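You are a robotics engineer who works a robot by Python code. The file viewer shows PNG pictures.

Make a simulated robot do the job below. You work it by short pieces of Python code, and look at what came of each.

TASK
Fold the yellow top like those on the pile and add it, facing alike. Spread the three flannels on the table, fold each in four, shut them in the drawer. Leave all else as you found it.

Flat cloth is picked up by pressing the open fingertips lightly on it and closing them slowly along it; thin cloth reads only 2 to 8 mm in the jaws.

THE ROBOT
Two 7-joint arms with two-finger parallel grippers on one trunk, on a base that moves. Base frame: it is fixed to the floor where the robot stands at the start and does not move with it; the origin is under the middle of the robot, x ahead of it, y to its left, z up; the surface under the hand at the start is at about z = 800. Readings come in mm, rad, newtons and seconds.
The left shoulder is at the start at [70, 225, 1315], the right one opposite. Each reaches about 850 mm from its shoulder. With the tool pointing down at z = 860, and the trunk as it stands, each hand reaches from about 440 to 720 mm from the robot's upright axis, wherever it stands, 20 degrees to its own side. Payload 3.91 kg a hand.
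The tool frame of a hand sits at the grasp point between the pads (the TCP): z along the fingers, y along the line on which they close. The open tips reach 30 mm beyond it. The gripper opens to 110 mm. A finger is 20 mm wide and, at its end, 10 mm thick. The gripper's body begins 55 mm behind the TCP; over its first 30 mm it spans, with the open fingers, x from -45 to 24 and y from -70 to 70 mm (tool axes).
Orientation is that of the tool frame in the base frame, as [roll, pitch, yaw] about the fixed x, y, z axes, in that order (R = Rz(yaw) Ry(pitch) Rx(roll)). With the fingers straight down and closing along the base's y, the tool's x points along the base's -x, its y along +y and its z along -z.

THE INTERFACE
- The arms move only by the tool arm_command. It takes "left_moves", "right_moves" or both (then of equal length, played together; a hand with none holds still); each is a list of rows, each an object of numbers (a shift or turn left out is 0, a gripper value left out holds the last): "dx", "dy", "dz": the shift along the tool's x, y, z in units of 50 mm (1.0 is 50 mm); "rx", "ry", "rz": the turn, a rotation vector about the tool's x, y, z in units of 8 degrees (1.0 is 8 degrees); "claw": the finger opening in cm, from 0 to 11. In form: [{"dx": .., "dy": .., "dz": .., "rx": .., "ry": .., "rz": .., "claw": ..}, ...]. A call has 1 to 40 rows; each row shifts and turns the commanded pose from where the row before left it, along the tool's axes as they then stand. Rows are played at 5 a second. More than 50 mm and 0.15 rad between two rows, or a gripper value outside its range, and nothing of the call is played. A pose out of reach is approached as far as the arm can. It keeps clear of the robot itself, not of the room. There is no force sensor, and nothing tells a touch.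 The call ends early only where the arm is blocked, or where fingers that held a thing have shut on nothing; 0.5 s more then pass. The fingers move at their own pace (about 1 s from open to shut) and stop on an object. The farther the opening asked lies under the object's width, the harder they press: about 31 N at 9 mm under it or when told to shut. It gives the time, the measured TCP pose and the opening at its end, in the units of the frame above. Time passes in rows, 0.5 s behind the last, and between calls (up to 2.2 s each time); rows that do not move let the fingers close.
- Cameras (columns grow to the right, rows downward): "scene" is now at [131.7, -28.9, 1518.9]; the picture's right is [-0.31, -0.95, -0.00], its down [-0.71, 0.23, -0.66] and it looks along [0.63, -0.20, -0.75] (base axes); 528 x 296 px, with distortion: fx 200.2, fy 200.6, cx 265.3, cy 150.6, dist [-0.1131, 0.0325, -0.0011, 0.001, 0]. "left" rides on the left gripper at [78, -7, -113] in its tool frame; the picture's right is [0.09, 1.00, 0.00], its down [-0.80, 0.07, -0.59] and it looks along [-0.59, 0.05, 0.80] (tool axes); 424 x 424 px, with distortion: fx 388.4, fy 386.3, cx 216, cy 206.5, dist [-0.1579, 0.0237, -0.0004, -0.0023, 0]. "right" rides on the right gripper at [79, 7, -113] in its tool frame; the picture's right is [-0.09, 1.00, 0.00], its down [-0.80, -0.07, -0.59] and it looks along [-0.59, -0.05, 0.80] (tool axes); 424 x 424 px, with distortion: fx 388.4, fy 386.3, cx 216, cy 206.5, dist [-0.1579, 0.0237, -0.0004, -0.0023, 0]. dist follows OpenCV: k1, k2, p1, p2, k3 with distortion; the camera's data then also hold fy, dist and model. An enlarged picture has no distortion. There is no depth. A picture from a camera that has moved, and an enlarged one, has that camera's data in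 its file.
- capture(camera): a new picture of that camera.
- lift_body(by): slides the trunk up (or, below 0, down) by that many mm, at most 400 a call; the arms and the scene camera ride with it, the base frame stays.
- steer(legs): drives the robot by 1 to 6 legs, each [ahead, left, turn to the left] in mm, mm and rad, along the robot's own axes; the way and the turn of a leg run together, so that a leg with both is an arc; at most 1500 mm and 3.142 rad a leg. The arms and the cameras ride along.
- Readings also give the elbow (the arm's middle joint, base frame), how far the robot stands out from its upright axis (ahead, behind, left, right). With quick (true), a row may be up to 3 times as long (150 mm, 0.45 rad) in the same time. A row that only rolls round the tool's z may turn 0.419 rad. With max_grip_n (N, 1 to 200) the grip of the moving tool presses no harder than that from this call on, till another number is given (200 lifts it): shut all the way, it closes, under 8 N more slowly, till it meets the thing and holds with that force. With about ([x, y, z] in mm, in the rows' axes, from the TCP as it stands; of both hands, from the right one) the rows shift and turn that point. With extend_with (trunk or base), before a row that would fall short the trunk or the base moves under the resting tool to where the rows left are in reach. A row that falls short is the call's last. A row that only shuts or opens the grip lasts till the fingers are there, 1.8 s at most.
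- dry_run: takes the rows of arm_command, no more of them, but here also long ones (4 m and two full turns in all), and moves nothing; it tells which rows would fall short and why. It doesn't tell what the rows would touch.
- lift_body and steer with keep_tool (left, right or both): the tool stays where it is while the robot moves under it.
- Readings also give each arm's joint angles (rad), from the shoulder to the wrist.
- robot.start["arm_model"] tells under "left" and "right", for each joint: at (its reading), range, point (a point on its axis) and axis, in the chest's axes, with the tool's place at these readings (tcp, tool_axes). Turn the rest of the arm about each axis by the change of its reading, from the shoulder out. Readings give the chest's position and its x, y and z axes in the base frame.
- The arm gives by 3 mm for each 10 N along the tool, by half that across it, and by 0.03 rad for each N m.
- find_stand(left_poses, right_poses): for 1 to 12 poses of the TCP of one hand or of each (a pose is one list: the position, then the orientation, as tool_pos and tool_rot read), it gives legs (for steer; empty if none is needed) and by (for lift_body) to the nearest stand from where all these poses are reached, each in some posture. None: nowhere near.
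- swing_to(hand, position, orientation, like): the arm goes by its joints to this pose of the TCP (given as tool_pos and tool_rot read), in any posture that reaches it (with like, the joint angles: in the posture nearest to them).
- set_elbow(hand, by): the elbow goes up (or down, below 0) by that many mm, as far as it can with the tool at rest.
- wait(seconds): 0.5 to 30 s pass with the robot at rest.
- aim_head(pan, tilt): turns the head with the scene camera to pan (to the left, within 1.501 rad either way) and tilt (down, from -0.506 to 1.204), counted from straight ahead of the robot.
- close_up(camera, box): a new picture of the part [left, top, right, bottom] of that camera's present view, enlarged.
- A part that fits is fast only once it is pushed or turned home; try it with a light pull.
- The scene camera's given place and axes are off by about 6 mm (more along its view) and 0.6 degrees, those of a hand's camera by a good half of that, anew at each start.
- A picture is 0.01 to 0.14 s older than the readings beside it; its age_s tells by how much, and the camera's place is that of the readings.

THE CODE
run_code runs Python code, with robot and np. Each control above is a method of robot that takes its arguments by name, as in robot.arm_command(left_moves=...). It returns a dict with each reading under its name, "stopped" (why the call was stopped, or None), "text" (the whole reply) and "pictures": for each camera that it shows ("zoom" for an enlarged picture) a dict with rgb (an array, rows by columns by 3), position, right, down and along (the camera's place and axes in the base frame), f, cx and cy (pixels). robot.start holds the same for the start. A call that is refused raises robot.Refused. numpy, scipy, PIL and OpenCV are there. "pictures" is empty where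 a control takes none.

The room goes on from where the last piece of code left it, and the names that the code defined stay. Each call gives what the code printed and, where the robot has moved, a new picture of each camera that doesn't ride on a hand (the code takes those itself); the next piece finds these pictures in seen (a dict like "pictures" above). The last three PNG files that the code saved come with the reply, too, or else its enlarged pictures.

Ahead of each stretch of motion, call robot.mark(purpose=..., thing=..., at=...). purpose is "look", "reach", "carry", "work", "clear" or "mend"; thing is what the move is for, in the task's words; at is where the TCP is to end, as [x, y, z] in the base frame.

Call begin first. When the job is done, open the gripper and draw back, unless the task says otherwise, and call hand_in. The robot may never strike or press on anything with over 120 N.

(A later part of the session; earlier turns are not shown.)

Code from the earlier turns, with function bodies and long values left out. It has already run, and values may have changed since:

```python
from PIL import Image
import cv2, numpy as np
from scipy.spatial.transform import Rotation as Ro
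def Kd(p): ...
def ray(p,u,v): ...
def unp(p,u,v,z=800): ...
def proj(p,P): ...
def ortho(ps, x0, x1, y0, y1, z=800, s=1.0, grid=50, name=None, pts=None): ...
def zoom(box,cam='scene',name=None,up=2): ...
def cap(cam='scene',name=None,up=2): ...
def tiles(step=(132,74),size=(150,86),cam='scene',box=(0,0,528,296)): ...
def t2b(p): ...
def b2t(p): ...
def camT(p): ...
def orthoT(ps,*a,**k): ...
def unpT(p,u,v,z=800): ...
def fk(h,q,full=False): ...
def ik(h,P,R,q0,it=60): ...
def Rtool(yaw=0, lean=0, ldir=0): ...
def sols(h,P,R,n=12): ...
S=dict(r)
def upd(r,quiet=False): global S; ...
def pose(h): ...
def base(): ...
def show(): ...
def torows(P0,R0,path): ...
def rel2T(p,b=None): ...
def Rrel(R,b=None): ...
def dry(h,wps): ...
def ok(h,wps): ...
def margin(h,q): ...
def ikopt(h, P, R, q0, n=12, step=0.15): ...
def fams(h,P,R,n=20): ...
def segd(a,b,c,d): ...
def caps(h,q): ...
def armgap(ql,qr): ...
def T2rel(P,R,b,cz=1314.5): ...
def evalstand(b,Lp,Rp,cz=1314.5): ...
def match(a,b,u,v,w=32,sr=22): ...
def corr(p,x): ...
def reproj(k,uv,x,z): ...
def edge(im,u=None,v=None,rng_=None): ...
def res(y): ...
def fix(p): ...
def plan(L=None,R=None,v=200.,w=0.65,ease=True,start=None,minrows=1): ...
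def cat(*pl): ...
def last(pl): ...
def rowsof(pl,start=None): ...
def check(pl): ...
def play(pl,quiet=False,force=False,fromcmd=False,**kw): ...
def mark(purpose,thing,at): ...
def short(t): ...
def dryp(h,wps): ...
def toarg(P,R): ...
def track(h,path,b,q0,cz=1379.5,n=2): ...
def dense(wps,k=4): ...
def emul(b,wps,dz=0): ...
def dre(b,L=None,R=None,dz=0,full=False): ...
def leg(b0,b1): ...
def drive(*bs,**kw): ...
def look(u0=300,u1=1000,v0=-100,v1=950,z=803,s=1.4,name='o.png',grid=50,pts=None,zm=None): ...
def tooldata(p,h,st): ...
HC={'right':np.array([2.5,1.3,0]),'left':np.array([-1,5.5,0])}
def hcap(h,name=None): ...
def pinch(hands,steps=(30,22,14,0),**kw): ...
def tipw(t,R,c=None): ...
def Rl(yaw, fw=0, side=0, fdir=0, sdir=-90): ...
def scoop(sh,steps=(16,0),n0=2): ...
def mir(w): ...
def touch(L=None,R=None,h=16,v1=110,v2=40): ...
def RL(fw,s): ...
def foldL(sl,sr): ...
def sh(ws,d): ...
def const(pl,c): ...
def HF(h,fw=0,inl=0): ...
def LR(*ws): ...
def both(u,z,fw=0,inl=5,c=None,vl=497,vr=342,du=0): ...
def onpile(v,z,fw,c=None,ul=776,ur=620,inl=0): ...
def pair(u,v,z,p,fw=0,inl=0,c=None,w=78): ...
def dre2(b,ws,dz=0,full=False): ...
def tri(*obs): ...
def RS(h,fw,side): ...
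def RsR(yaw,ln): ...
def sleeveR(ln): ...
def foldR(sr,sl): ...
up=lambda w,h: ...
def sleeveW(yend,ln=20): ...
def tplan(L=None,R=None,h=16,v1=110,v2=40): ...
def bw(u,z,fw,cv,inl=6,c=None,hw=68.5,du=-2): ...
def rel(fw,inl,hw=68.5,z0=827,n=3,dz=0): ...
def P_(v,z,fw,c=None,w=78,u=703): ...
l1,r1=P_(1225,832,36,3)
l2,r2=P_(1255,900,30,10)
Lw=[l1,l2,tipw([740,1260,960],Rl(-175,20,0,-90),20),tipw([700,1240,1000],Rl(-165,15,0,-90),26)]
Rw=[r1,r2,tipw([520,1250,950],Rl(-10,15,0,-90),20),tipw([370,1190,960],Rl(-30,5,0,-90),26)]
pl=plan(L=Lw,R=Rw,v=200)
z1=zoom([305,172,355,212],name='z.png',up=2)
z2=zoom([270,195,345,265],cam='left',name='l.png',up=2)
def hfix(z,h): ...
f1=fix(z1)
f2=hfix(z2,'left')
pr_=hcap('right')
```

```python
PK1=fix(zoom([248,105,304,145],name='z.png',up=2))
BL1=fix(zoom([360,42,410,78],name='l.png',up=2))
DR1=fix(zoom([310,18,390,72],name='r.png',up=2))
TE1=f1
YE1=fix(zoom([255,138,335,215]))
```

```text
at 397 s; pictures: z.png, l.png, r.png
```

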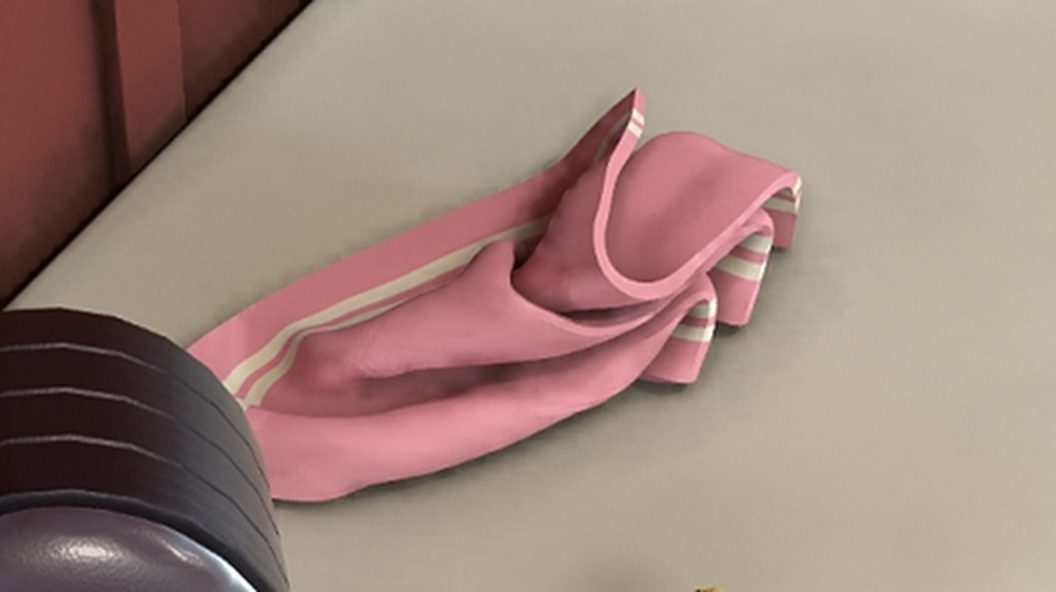

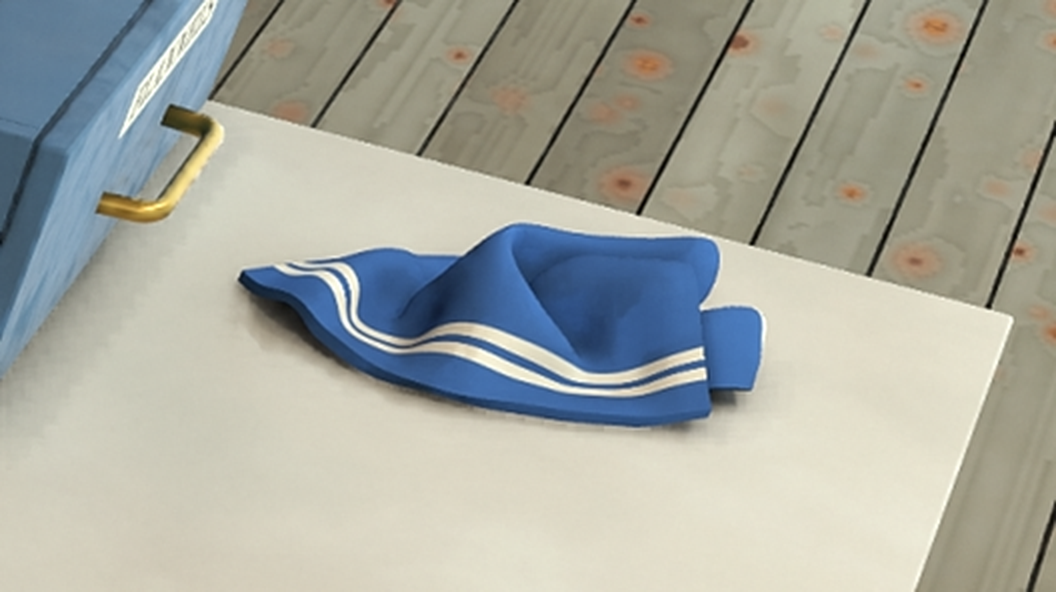

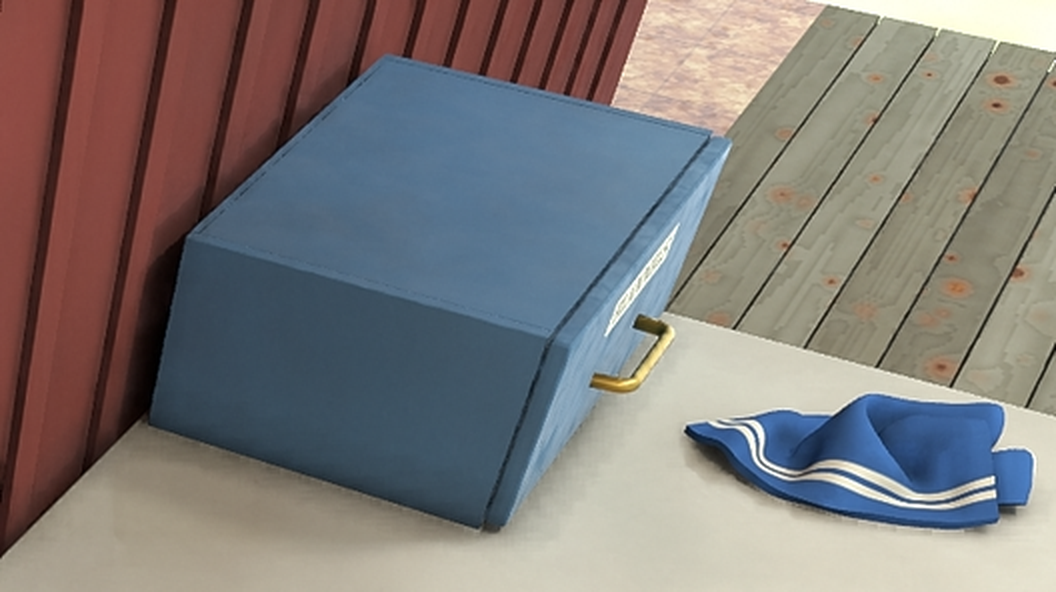

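```python
mark('reach','teal flannel',[405,1128,900])
r=drive([120,1530,-40],[-5,1060,0])
ps=look(340,840,880,1240,825,2.4,zm=80)
pl_=hcap('left','l.png');pr_=hcap('right','r.png')
```

```text
t 402.0 stopped None base(T) [ -12.1 1054.3    0.3] chest z 1438.2 out [450.0, 260.0, 440.0, 320.0]
  left P [ 395.  1124.7 1029.1] z-axis [0.23, -0.11, -0.97] open 25.0 q [1.2, 0.6, -1.68, 1.92, -1.17, -0.59, 1.01] elb [ 295.9 1435.4 1342. ]
  right P [306.9 800.4 986.9] z-axis [0.08, -0.04, -1.0] open 25.0 q [-0.47, -0.12, 0.26, 2.15, -0.6, -1.58, -0.29] elb [ -56.5  860.  1164. ]
  took 5.3 [[-171.41, -309.36, 0.43], [44.18, -494.39, 0.7]]
at 402 s; pictures: scene, o.png, l.png, r.png
```

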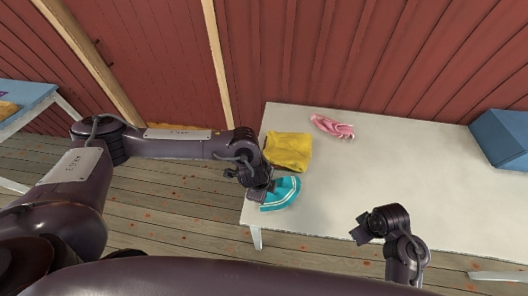

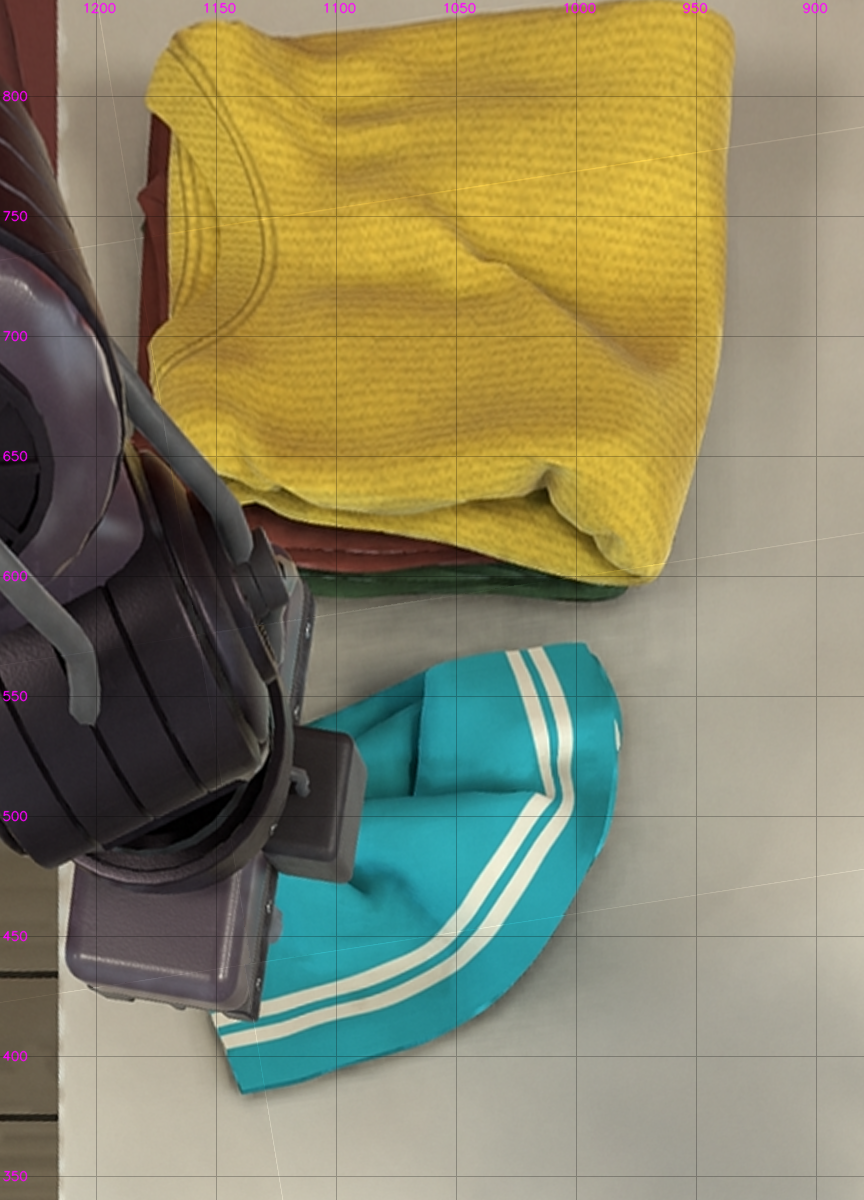

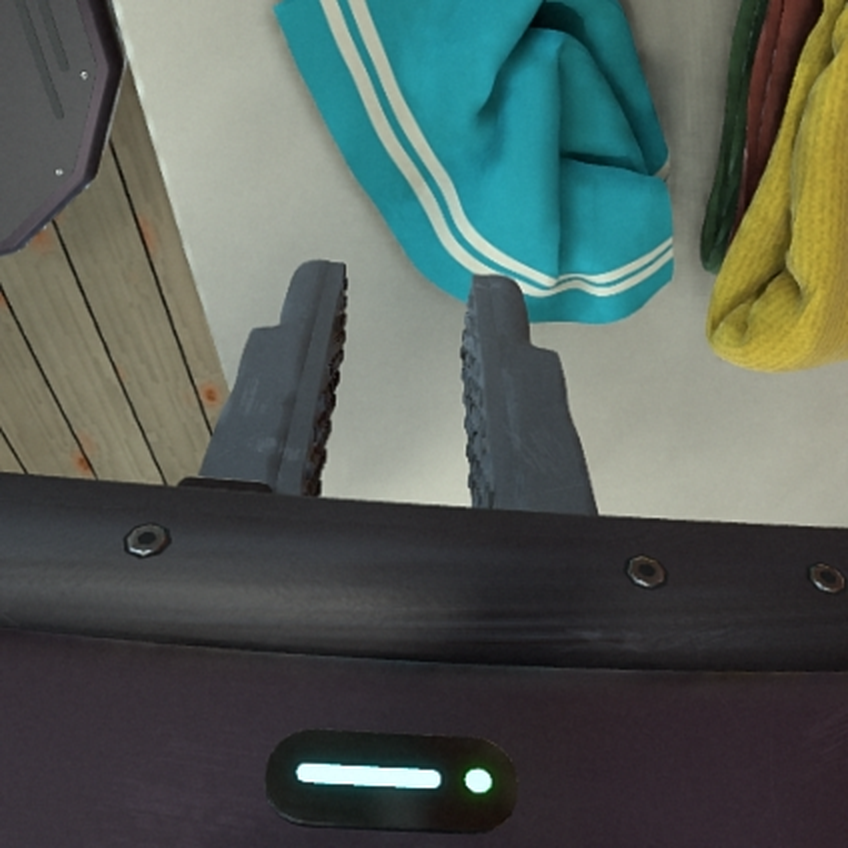

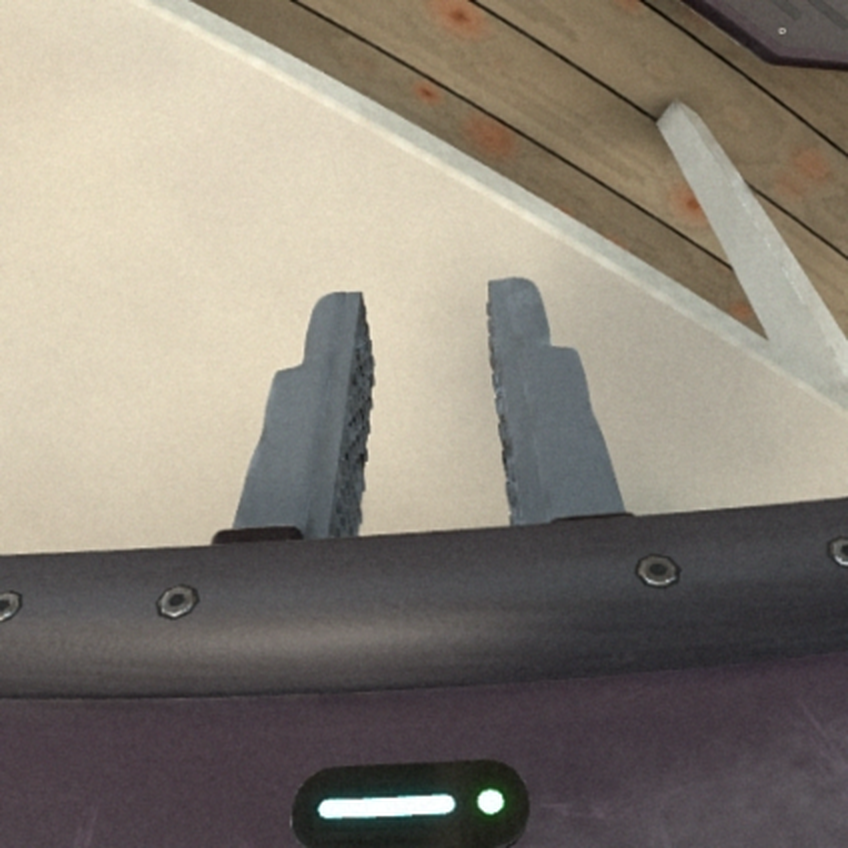

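```python
TE2=fix(zoom([268,166,312,200],name='z.png',up=2))
TE3=hfix(zoom([240,60,420,240],cam='left',name='l.png',up=2),'left')
YE2=fix(zoom([255,126,325,180],name='r.png',up=2))
Image.fromarray(YE1['rgb']).resize((1056,592),Image.LANCZOS).save('y1.png')
```

```text
at 402 s; pictures: l.png, r.png, y1.png
```

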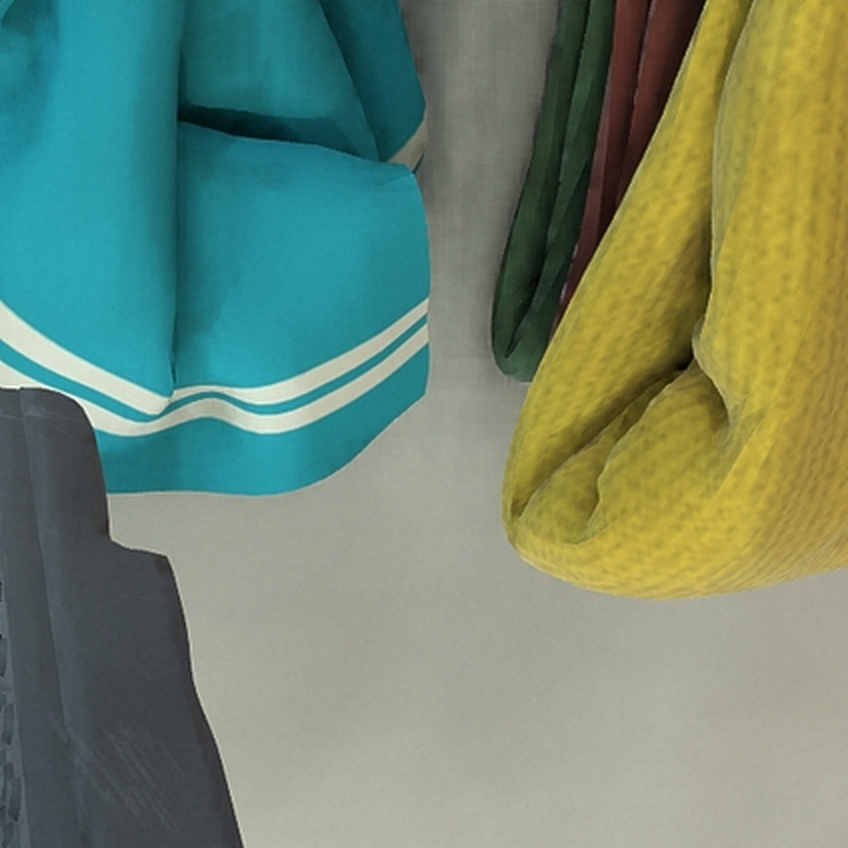

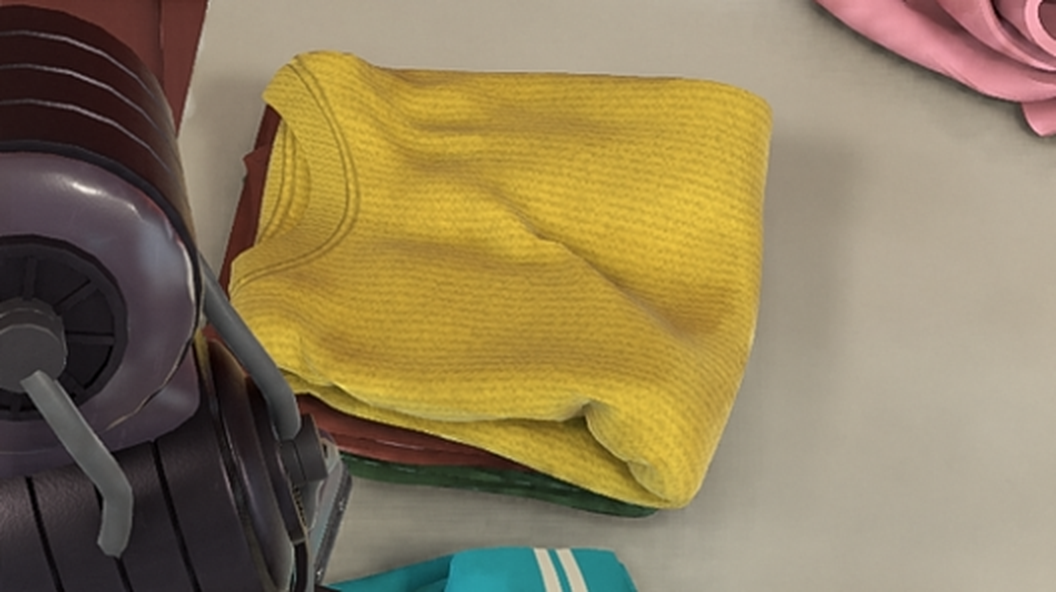

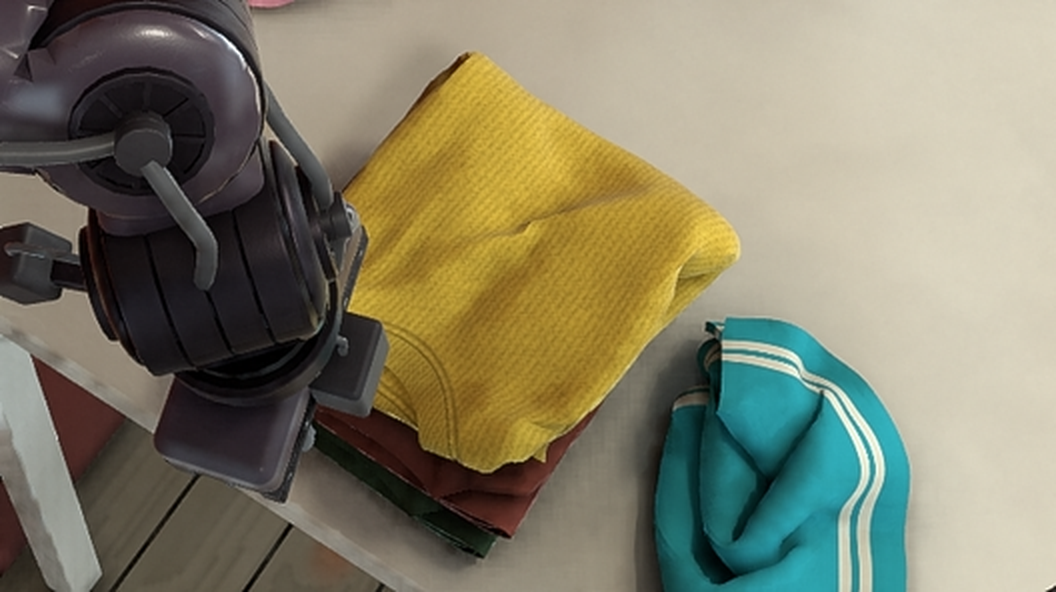

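View /tmp/y1.png

```text
The path /tmp/y1.png does not exist. Please provide a valid path.
```

```python
def T2(*o): return tri(*[(p,x/2,y/2) for p,x,y in o])
print('yellow mid wrinkle',T2((YE1,528,226),(YE2,552,240)))
print('yellow side dent',T2((YE1,684,263),(YE2,588,402)))
print('yellow collar R',T2((YE1,420,428),(YE2,231,262)))
print('yellow far fold corner',T2((YE1,472,52),(YE2,765,100)))
print('yellow near fold corner',T2((YE1,738,255),(YE2,688,502)))
print('teal A',T2((TE1,393,112),(TE3,428,392),(YE2,613,550)))
print('teal stripe end',T2((TE1,388,155),(TE3,429,345),(YE2,570,548)))
print('teal kink',T2((TE1,377,288),(TE3,412,167)))
print('teal crease',T2((TE1,575,250),(TE3,170,400)))
Image.fromarray(TE2['rgb']).resize((1056,592),Image.LANCZOS).save('z.png')
```

```text
yellow mid wrinkle (array([ 677.2, 1037.7,  894.9]), [0.6, 0.6])
yellow side dent (array([ 591.8, 1017.9,  905.7]), [0.1, 0.1])
yellow collar R (array([ 666.4, 1170.5,  870.8]), [3.6, 3.6])
yellow far fold corner (array([764.3, 950.8, 900.4]), [0.5, 0.5])
yellow near fold corner (array([571.3, 973.3, 872.2]), [1.3, 1.3])
teal A (array([560.7, 998.4, 844.2]), [0.5, 0.7, 1.0])
teal stripe end (array([ 555.4, 1016.1,  850.6]), [0.9, 1.2, 1.0])
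teal kink (array([ 539.9, 1062.8,  858.5]), [0.5, 0.5])
teal crease (array([ 495.8, 1014.8,  850. ]), [0.1, 0.1])
at 402 s; pictures: z.png
```

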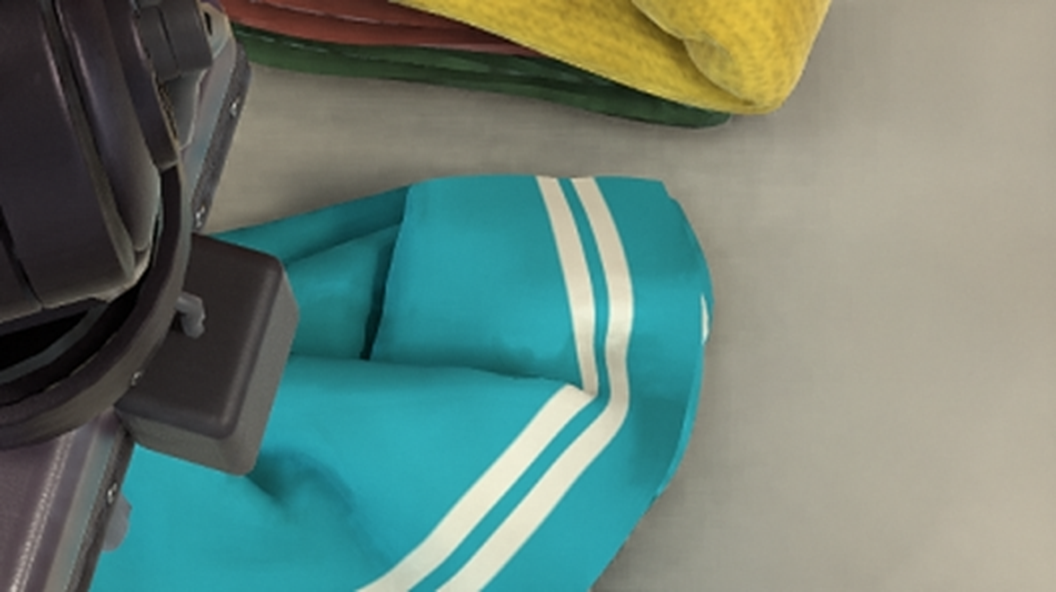

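```python
def hd(a): return np.array([np.cos(np.radians(a)),np.sin(np.radians(a)),0.])
gB=tipw(np.array([396.6,1126.8,802.5])+18*hd(15),Rtool(-75,6,15),44)
RA=Rtool(200,52,112)
hA=tipw([552,940,868],RA,40)
Lw=[tipw([408,1128,940],Rtool(-90,10,0),34),up(gB,75),up(gB,45)]
Rw=[tipw([420,840,950],Rtool(95,15,100),30),tipw([520,890,910],Rtool(165,38,108),36),hA]
pl=plan(L=Lw,R=Rw,v=220,w=0.73);print(len(pl['left']),check(pl)[:400])
pl2=plan(L=[gB],R=[tipw([540,992,838],RA,40)],start=last(pl));print(check(cat(pl,pl2))[:400])
```

```text
22 right hand would fall short: row 12, 13, 14, 15, 16, 17, 18, 19, 20, 21, 22 (row 12: the arm would meet the robot's body; short by 14.0 mm and 0.14 rad; the last pose is in reach with the trunk moved by -200.0 mm; with extend_with the robot looks for a place from which the rows are in reach)
right hand would fall short: row 12, 13, 14, 15, 16, 17, 18, 19, 20, 21, 22, 23, 24, 25, 26 (row 12: the arm would meet the robot's body; short by 14.0 mm and 0.14 rad; the last pose is in reach with the trunk moved by -200.0 mm; with extend_with the robot looks for a place from which the rows are in reach)
at 402 s; pictures: scene
```

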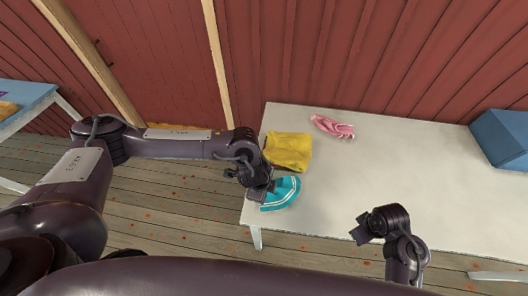

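```python
def drl(L=None,R=None,dz=0,b=None,full=False):
    return dre(base() if b is None else b,[w[:2] for w in L] if L else None,[w[:2] for w in R] if R else None,dz,full)
for dz in(-110,-150):
  for ln,ld,yw in[(52,112,200),(45,105,195),(45,95,185),(50,100,10),(45,110,20)]:
    RA=Rtool(yw,ln,ld)
    Rw=[tipw([420,840,900],Rtool(35+(yw-35)*.4,15,100),30),tipw([520,890,890],Rtool(35+(yw-35)*.8,38,ld),36),tipw([552,940,868],RA,40),tipw([540,992,838],RA,40)]
    print(dz,ln,ld,yw,drl(R=Rw,dz=dz))
```

```text
-110 52 112 200 r14 meets body/4.0 (of 25)
-110 45 105 195 r14 meets body/12.0 (of 24)
-110 45 95 185 r12 meets body/7.0 (of 22)
-110 50 100 10 r6 meets body/29.0 (of 10)
-110 45 110 20 r5 meets body/21.0 (of 10)
-150 52 112 200 r8 joint 6 at its end/7.0 (of 25)
-150 45 105 195 r8 joint 6 at its end/11.0 (of 24)
-150 45 95 185 r7 joint 6 at its end/8.0 (of 22)
-150 50 100 10 r3 joint 6 at its end/11.0 (of 11)
-150 45 110 20 r4 joint 6 at its end/32.0 (of 11)
at 402 s; pictures: scene
```

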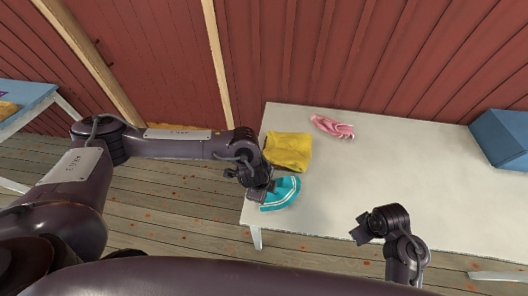

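```python
RA=Rtool(200,50,110)
for dz in(-100,):
  for mid in[(450,760,900,10,0),(480,780,880,25,0),(450,720,900,30,60),(520,760,900,20,0),(560,800,900,25,20),(400,700,900,20,90)]:
    Rw=[tipw(mid[:3],Rtool(90,mid[3],mid[4]),30),tipw([540,870,890],Rtool(165,38,100),36),tipw([552,940,868],RA,40),tipw([540,992,838],RA,40)]
    print(dz,mid,drl(R=Rw,dz=dz))
print(drl(R=Rw[2:],dz=-100,full=True))
```

```text
-100 (450, 760, 900, 10, 0) r12 meets body/7.0 (of 24)
-100 (480, 780, 880, 25, 0) ok (of 24)
-100 (450, 720, 900, 30, 60) r12 meets body/16.0 (of 24)
-100 (520, 760, 900, 20, 0) r13 meets body/10.0 (of 24)
-100 (560, 800, 900, 25, 20) r23 joint 4, 7 at its end/9.0 (of 24)
-100 (400, 700, 900, 20, 90) r15 meets body/11.0 (of 24)
right hand would fall short: row 4, 5, 6, 7, 8, 9, 10, 11, 12, 13, 14, 15, 16, 17, 18, 19, 20, 21, 22, 23, 24, 25 (row 4: the arm would meet the robot's body; short by 11.0 mm and 0.07 rad; another posture of the arm reaches the last pose; with extend_with the robot looks for a place from which the rows are in reach) (of 25)
at 402 s; pictures: scene
```

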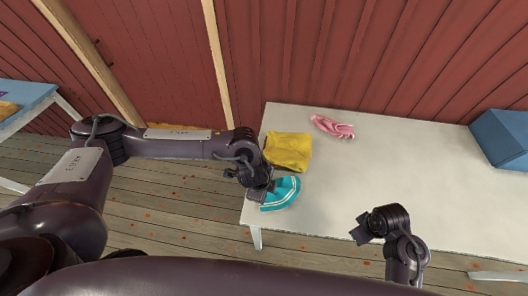

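```python
mark('reach','teal flannel',gB[0])
upd(robot.lift_body(by=-100),True)
hA=tipw([556,932,872],RA,40)
Lw=[tipw([405,1124,890],Rtool(-92,11,-10),34),up(gB,62),up(gB,45)]
Rw=[tipw([480,780,880],Rtool(90,25,0),30),tipw([540,870,890],Rtool(165,38,100),36),hA]
pl=plan(L=Lw,R=Rw,v=220,w=0.73);print(len(pl['left']),check(pl)[:400])
r=play(pl)
pl_=hcap('left');pr_=hcap('right','r.png')
orthoT(pl_,350,480,1060,1190,z=806,s=6,name='l.png',grid=20)
```

```text
23 every row is in reach
t 409.6 stopped None base(T) [ -12.  1054.1    0.3] chest z 1338.3 out [700.0, 260.0, 400.0, 350.0]
  left P [ 411.1 1131.   876.3] z-axis [0.1, 0.03, -0.99] open 44.9 q [1.16, 0.44, -1.72, 1.63, -1.24, -0.49, 1.39] elb [ 311.7 1391.7 1225. ]
  right P [563.8 910.9 891.5] z-axis [-0.26, 0.72, -0.64] open 40.2 q [1.21, 0.19, -2.15, 0.33, -0.82, 1.31, -1.41] elb [ 336.8  790.  1222. ]
  err {'left': array([ 0.2,  0.4, -1. ]), 'right': array([-0.1,  0.5,  0.2])} rows 23
at 410 s; pictures: scene, r.png, l.png
```

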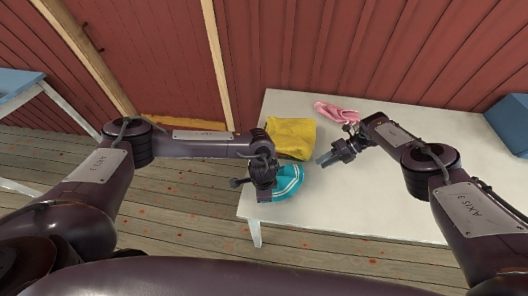

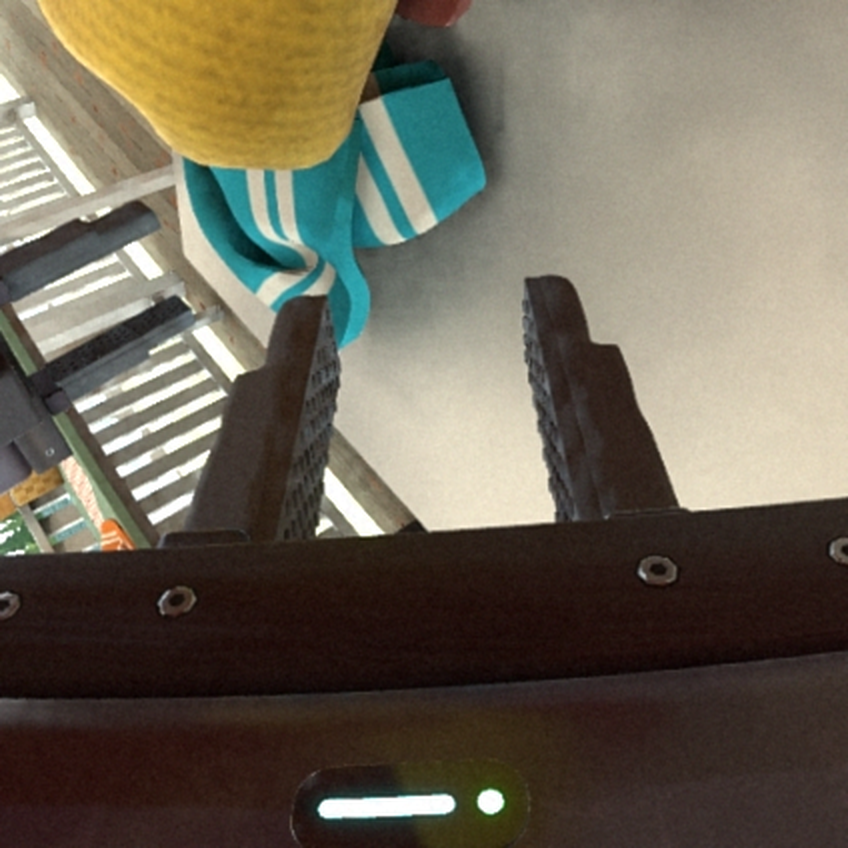

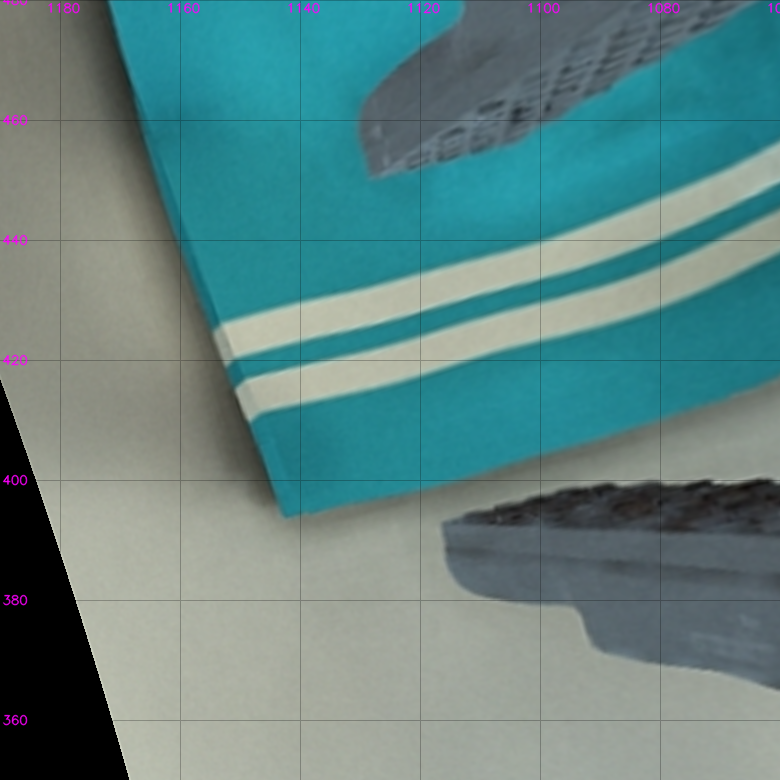

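```python
TE4=hfix(zoom([85,20,255,190],cam='right',name='r.png',up=2),'right')
TE5=fix(zoom([278,158,318,195],name='z.png',up=2))
```

```text
at 410 s; pictures: r.png, z.png
```

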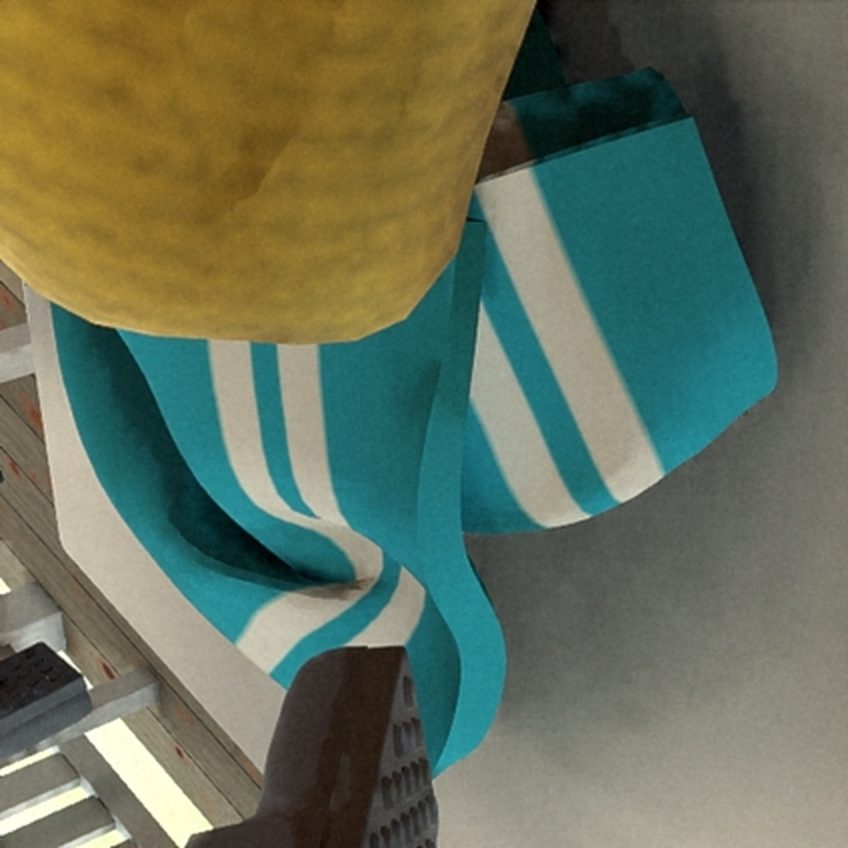

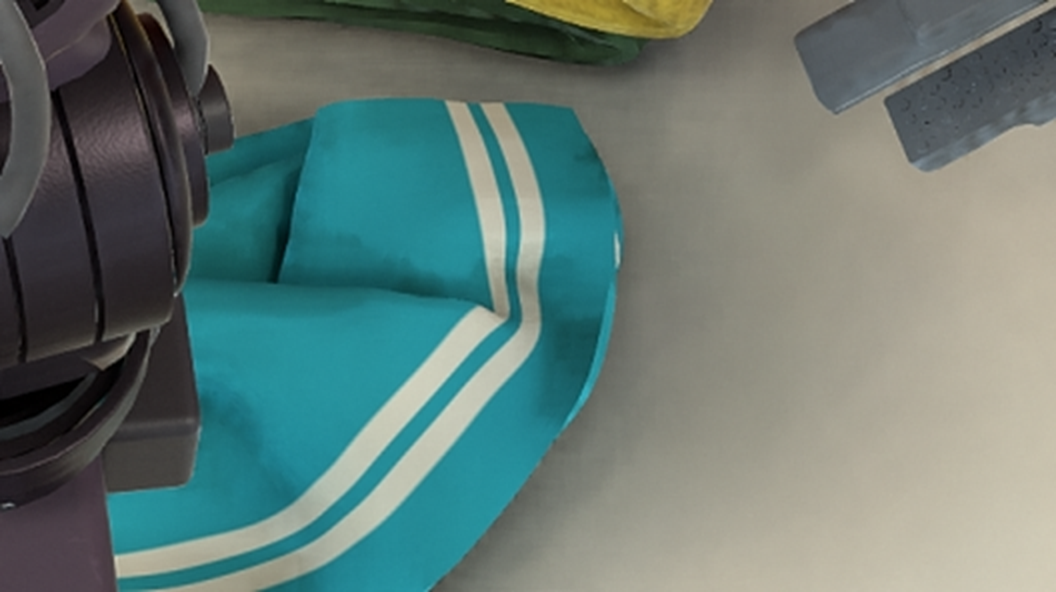

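```python
def curve3(pa,A,pb,B,zr=(800,900)):
    """points A (2x px) in picture pa lie on polyline B (2x px) in picture pb -> 3D"""
    B=np.array(B,float)/2;tt=np.linspace(0,len(B)-1,400);Bd=np.stack([np.interp(tt,range(len(B)),B[:,k]) for k in(0,1)],1)
    out=[]
    for x,y in A:
        zs=np.arange(zr[0],zr[1],0.5);X=np.array([unpT(pa,x/2,y/2,z) for z in zs]);uv=proj(camT(pb),X).reshape(-1,2)
        dd=np.linalg.norm(uv[:,None]-Bd[None],axis=2).min(1);k=dd.argmin();out.append((X[k].round(0).tolist(),round(float(dd[k]),1)))
    return out
E1=[(393,112),(440,112),(490,116),(520,125),(550,146),(580,171),(620,196),(660,230),(700,290),(725,345),(740,400)]
for o in curve3(TE4,[(468,218),(445,320),(428,420),(417,520),(425,585),(455,640),(460,700),(440,760)],TE1,E1): print(o)
print('lower corner',unpT(TE4,695/2,118/2,802),'lower bend',unpT(TE4,777/2,385/2,802))
print('stripe at lower bend',T2((TE4,560,525),(TE5,617,250)))
```

```text
([560.0, 998.0, 844.0], 0.0)
([551.0, 995.0, 848.0], 0.5)
([541.0, 992.0, 852.0], 0.2)
([530.0, 989.0, 856.0], 0.2)
([519.0, 989.0, 854.0], 0.6)
([509.0, 988.0, 850.0], 0.2)
([496.0, 988.0, 848.0], 0.3)
([481.0, 992.0, 848.0], 0.1)
lower corner [ 558.2 1007.3  802. ] lower bend [533.2 984.6 802. ]
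stripe at lower bend (array([525.3, 983.7, 837.5]), [0.1, 0.1])
at 410 s; pictures: none, as the robot has not moved
```

```python
RA=Rtool(184,60,94)
gA=tipw([502,1004,846],RA,36)
gB=tipw(np.array([397.5,1126.8,802.0])+18*hd(15),Rtool(-75,6,15),44)
a=plan(L=[up(gB,25),up(gB,12)],R=[tipw([512,950,868],RA,38),tipw([503.5,982,853],RA,36)],v=110,ease=False)
b=plan(L=[gB],R=[gA],v=50,ease=False,start=last(a))
print(check(cat(a,b))[:300])
r=play(cat(a,b))
pl_=hcap('left','l.png');pr_=hcap('right','r.png')
```

```text
every row is in reach
t 413.3 stopped None base(T) [ -12.  1054.1    0.3] chest z 1338.0 out [620.0, 260.0, 400.0, 420.0]
  left P [ 411.4 1130.7  833.1] z-axis [0.1, 0.03, -1.0] open 44.9 q [1.1, 0.41, -1.76, 1.51, -1.12, -0.51, 1.29] elb [ 306.3 1383.4 1206. ]
  right P [504.1 978.1 861.5] z-axis [-0.06, 0.86, -0.5] open 37.1 q [0.8, 0.47, -1.13, 0.82, -1.07, 0.56, -1.56] elb [ 266.9  712.2 1151. ]
  err {'left': array([-0.4,  0. ,  1.3]), 'right': array([ 0.3, -0. ,  0.5])} rows 8
at 413 s; pictures: scene, l.png, r.png
```

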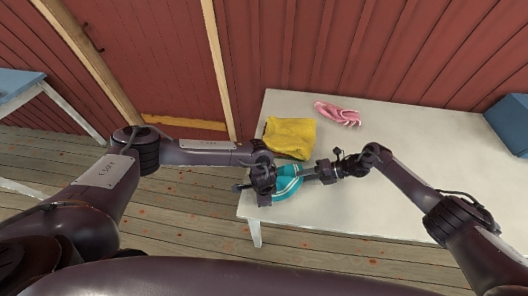

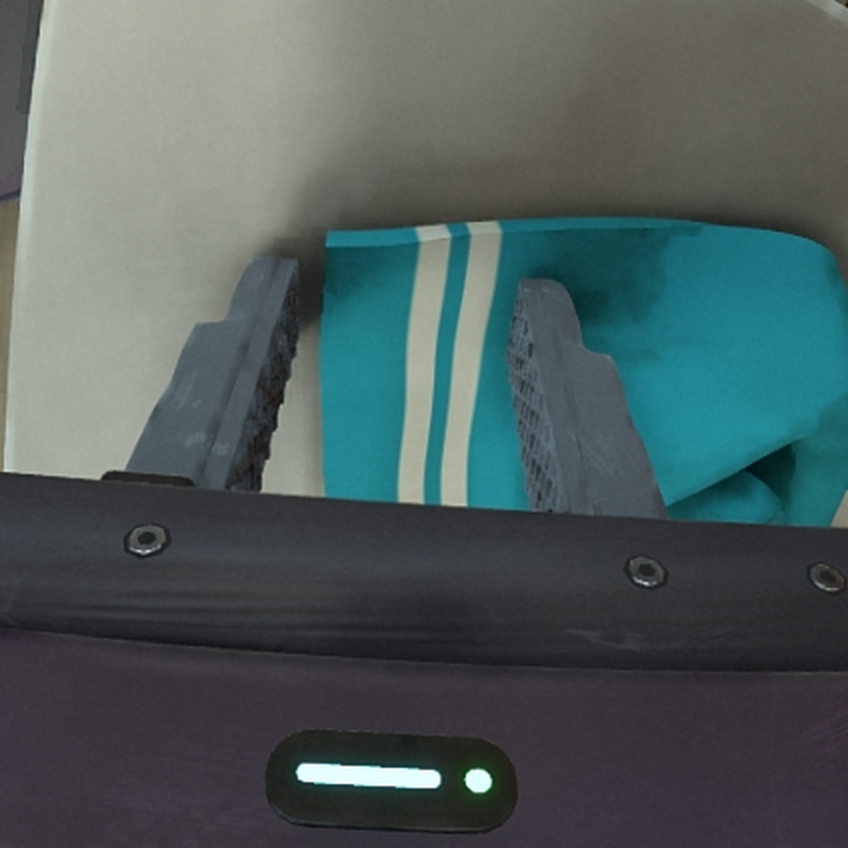

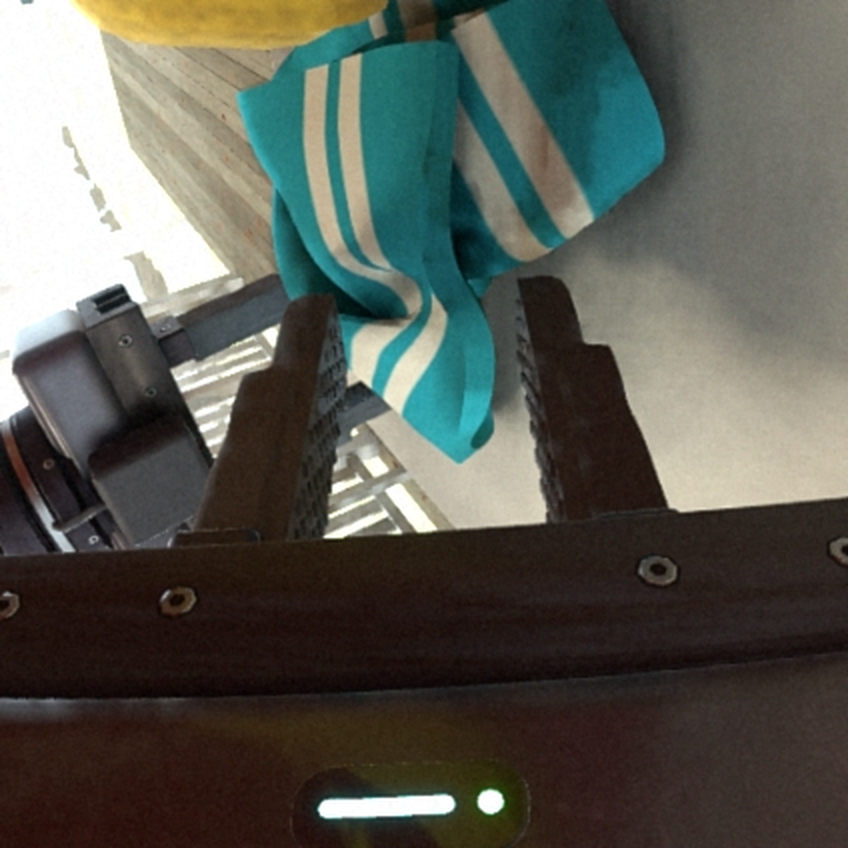

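```python
r=scoop({'left':16*hd(15)+[0,0,-1.5],'right':2*RA[:,2]},steps=(34,24,14,0))
pl_=hcap('left','l.png');pr_=hcap('right','r.png')
```

```text
t 414.6 stopped None base(T) [ -12.1 1054.1    0.3] chest z 1338.1 out [620.0, 260.0, 400.0, 410.0]
  left P [ 426.4 1133.8  832.7] z-axis [0.1, 0.03, -0.99] open 6.6 q [1.1, 0.4, -1.75, 1.47, -1.11, -0.49, 1.26] elb [ 308.  1380.7 1208. ]
  right P [503.8 980.  860.2] z-axis [-0.06, 0.86, -0.5] open 2.7 q [0.8, 0.46, -1.14, 0.81, -1.07, 0.56, -1.56] elb [ 268.2  715.5 1151. ]
at 415 s; pictures: scene, l.png, r.png
```

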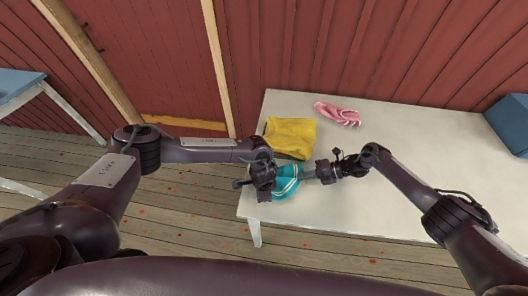

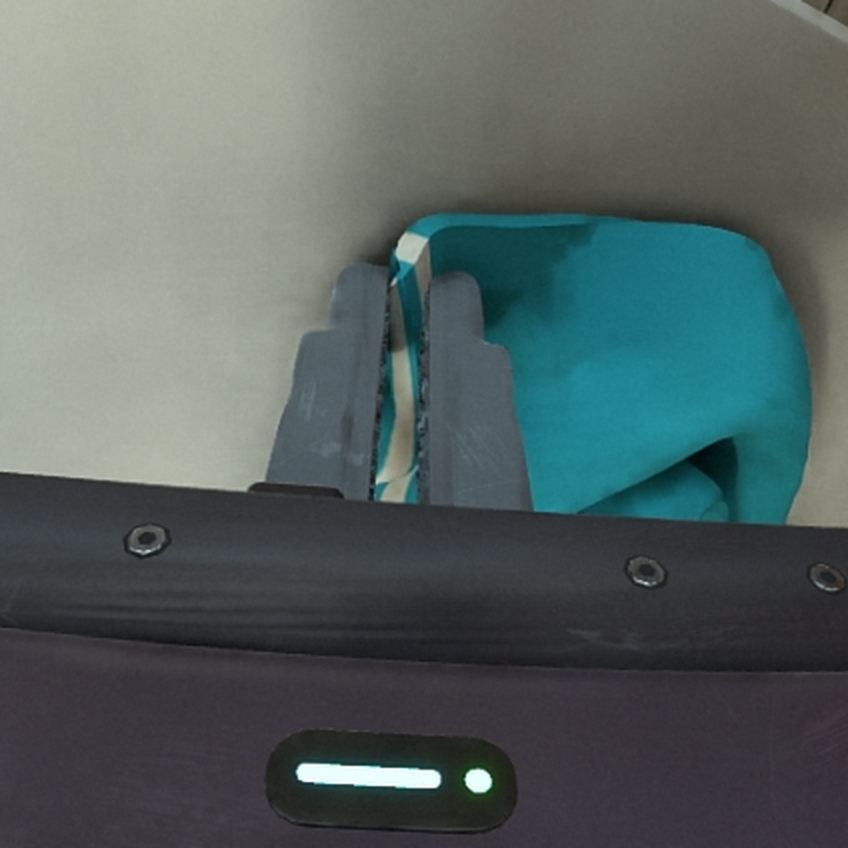

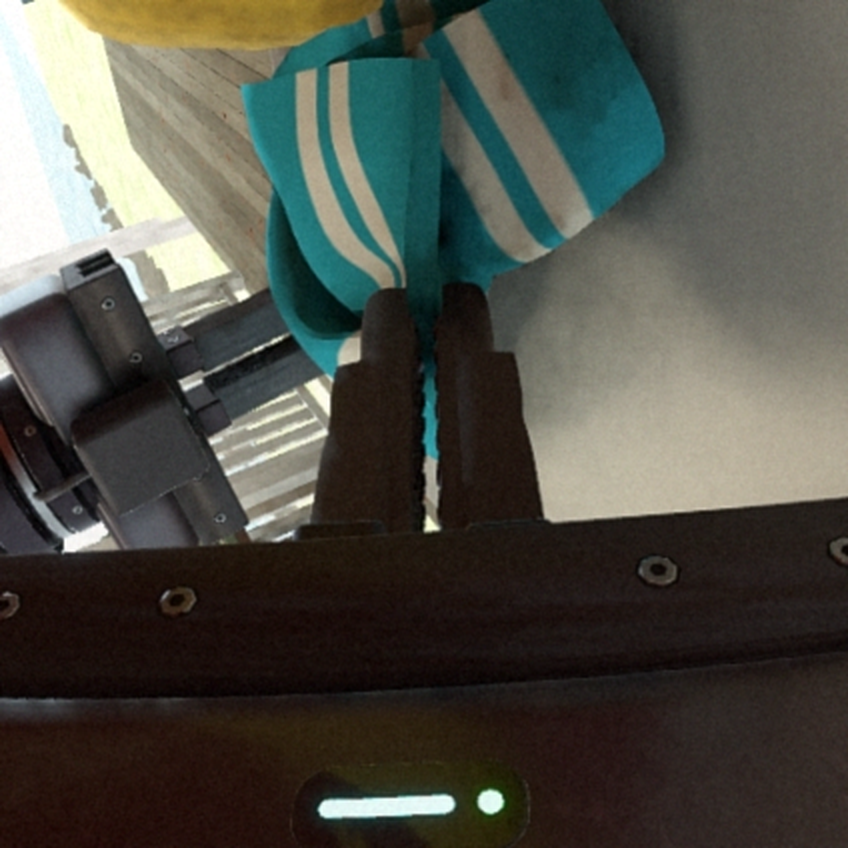

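```python
mark('work','teal flannel',[420,1040,1160])
Lw=[tipw([420,1132,870],Rtool(-72,8,10)),tipw([415,1130,980],Rtool(-78,14,0)),tipw([430,1130,1080],HF('left',24,5)),tipw([450,1125,1135],HF('left',30,8))]
Rw=[tipw([485,985,895],Rtool(165,45,85)),tipw([450,955,995],Rtool(125,28,60)),tipw([438,940,1093],HF('right',24,10)),tipw([450,932,1150],HF('right',30,8))]
pl=plan(L=Lw,R=Rw,v=200,w=0.7);print(len(pl['left']),check(pl)[:300])
r=play(pl)
pl_=hcap('left','l.png');pr_=hcap('right','r.png')
z=zoom([225,120,385,250],name='z.png')
```

```text
16 every row is in reach
t 418.3 stopped None base(T) [ -12.  1054.1    0.3] chest z 1337.5 out [480.0, 260.0, 450.0, 510.0]
  left P [ 436.8 1130.1 1157.9] z-axis [0.5, -0.12, -0.86] open 6.6 q [2.04, 0.62, -1.84, 2.25, -1.24, -0.22, 1.65] elb [ 285.6 1440.3 1449. ]
  right P [ 434.4  928.5 1176.1] z-axis [0.5, 0.12, -0.86] open 2.7 q [1.82, 0.87, -1.52, 2.32, -1.45, -0.24, 1.5] elb [ 265.9  614.7 1389. ]
  err {'left': array([ 1.8,  1.4, -2.8]), 'right': array([-0.6,  0.1,  0.4])} rows 16
at 422 s; pictures: scene, l.png, r.png, z.png
```

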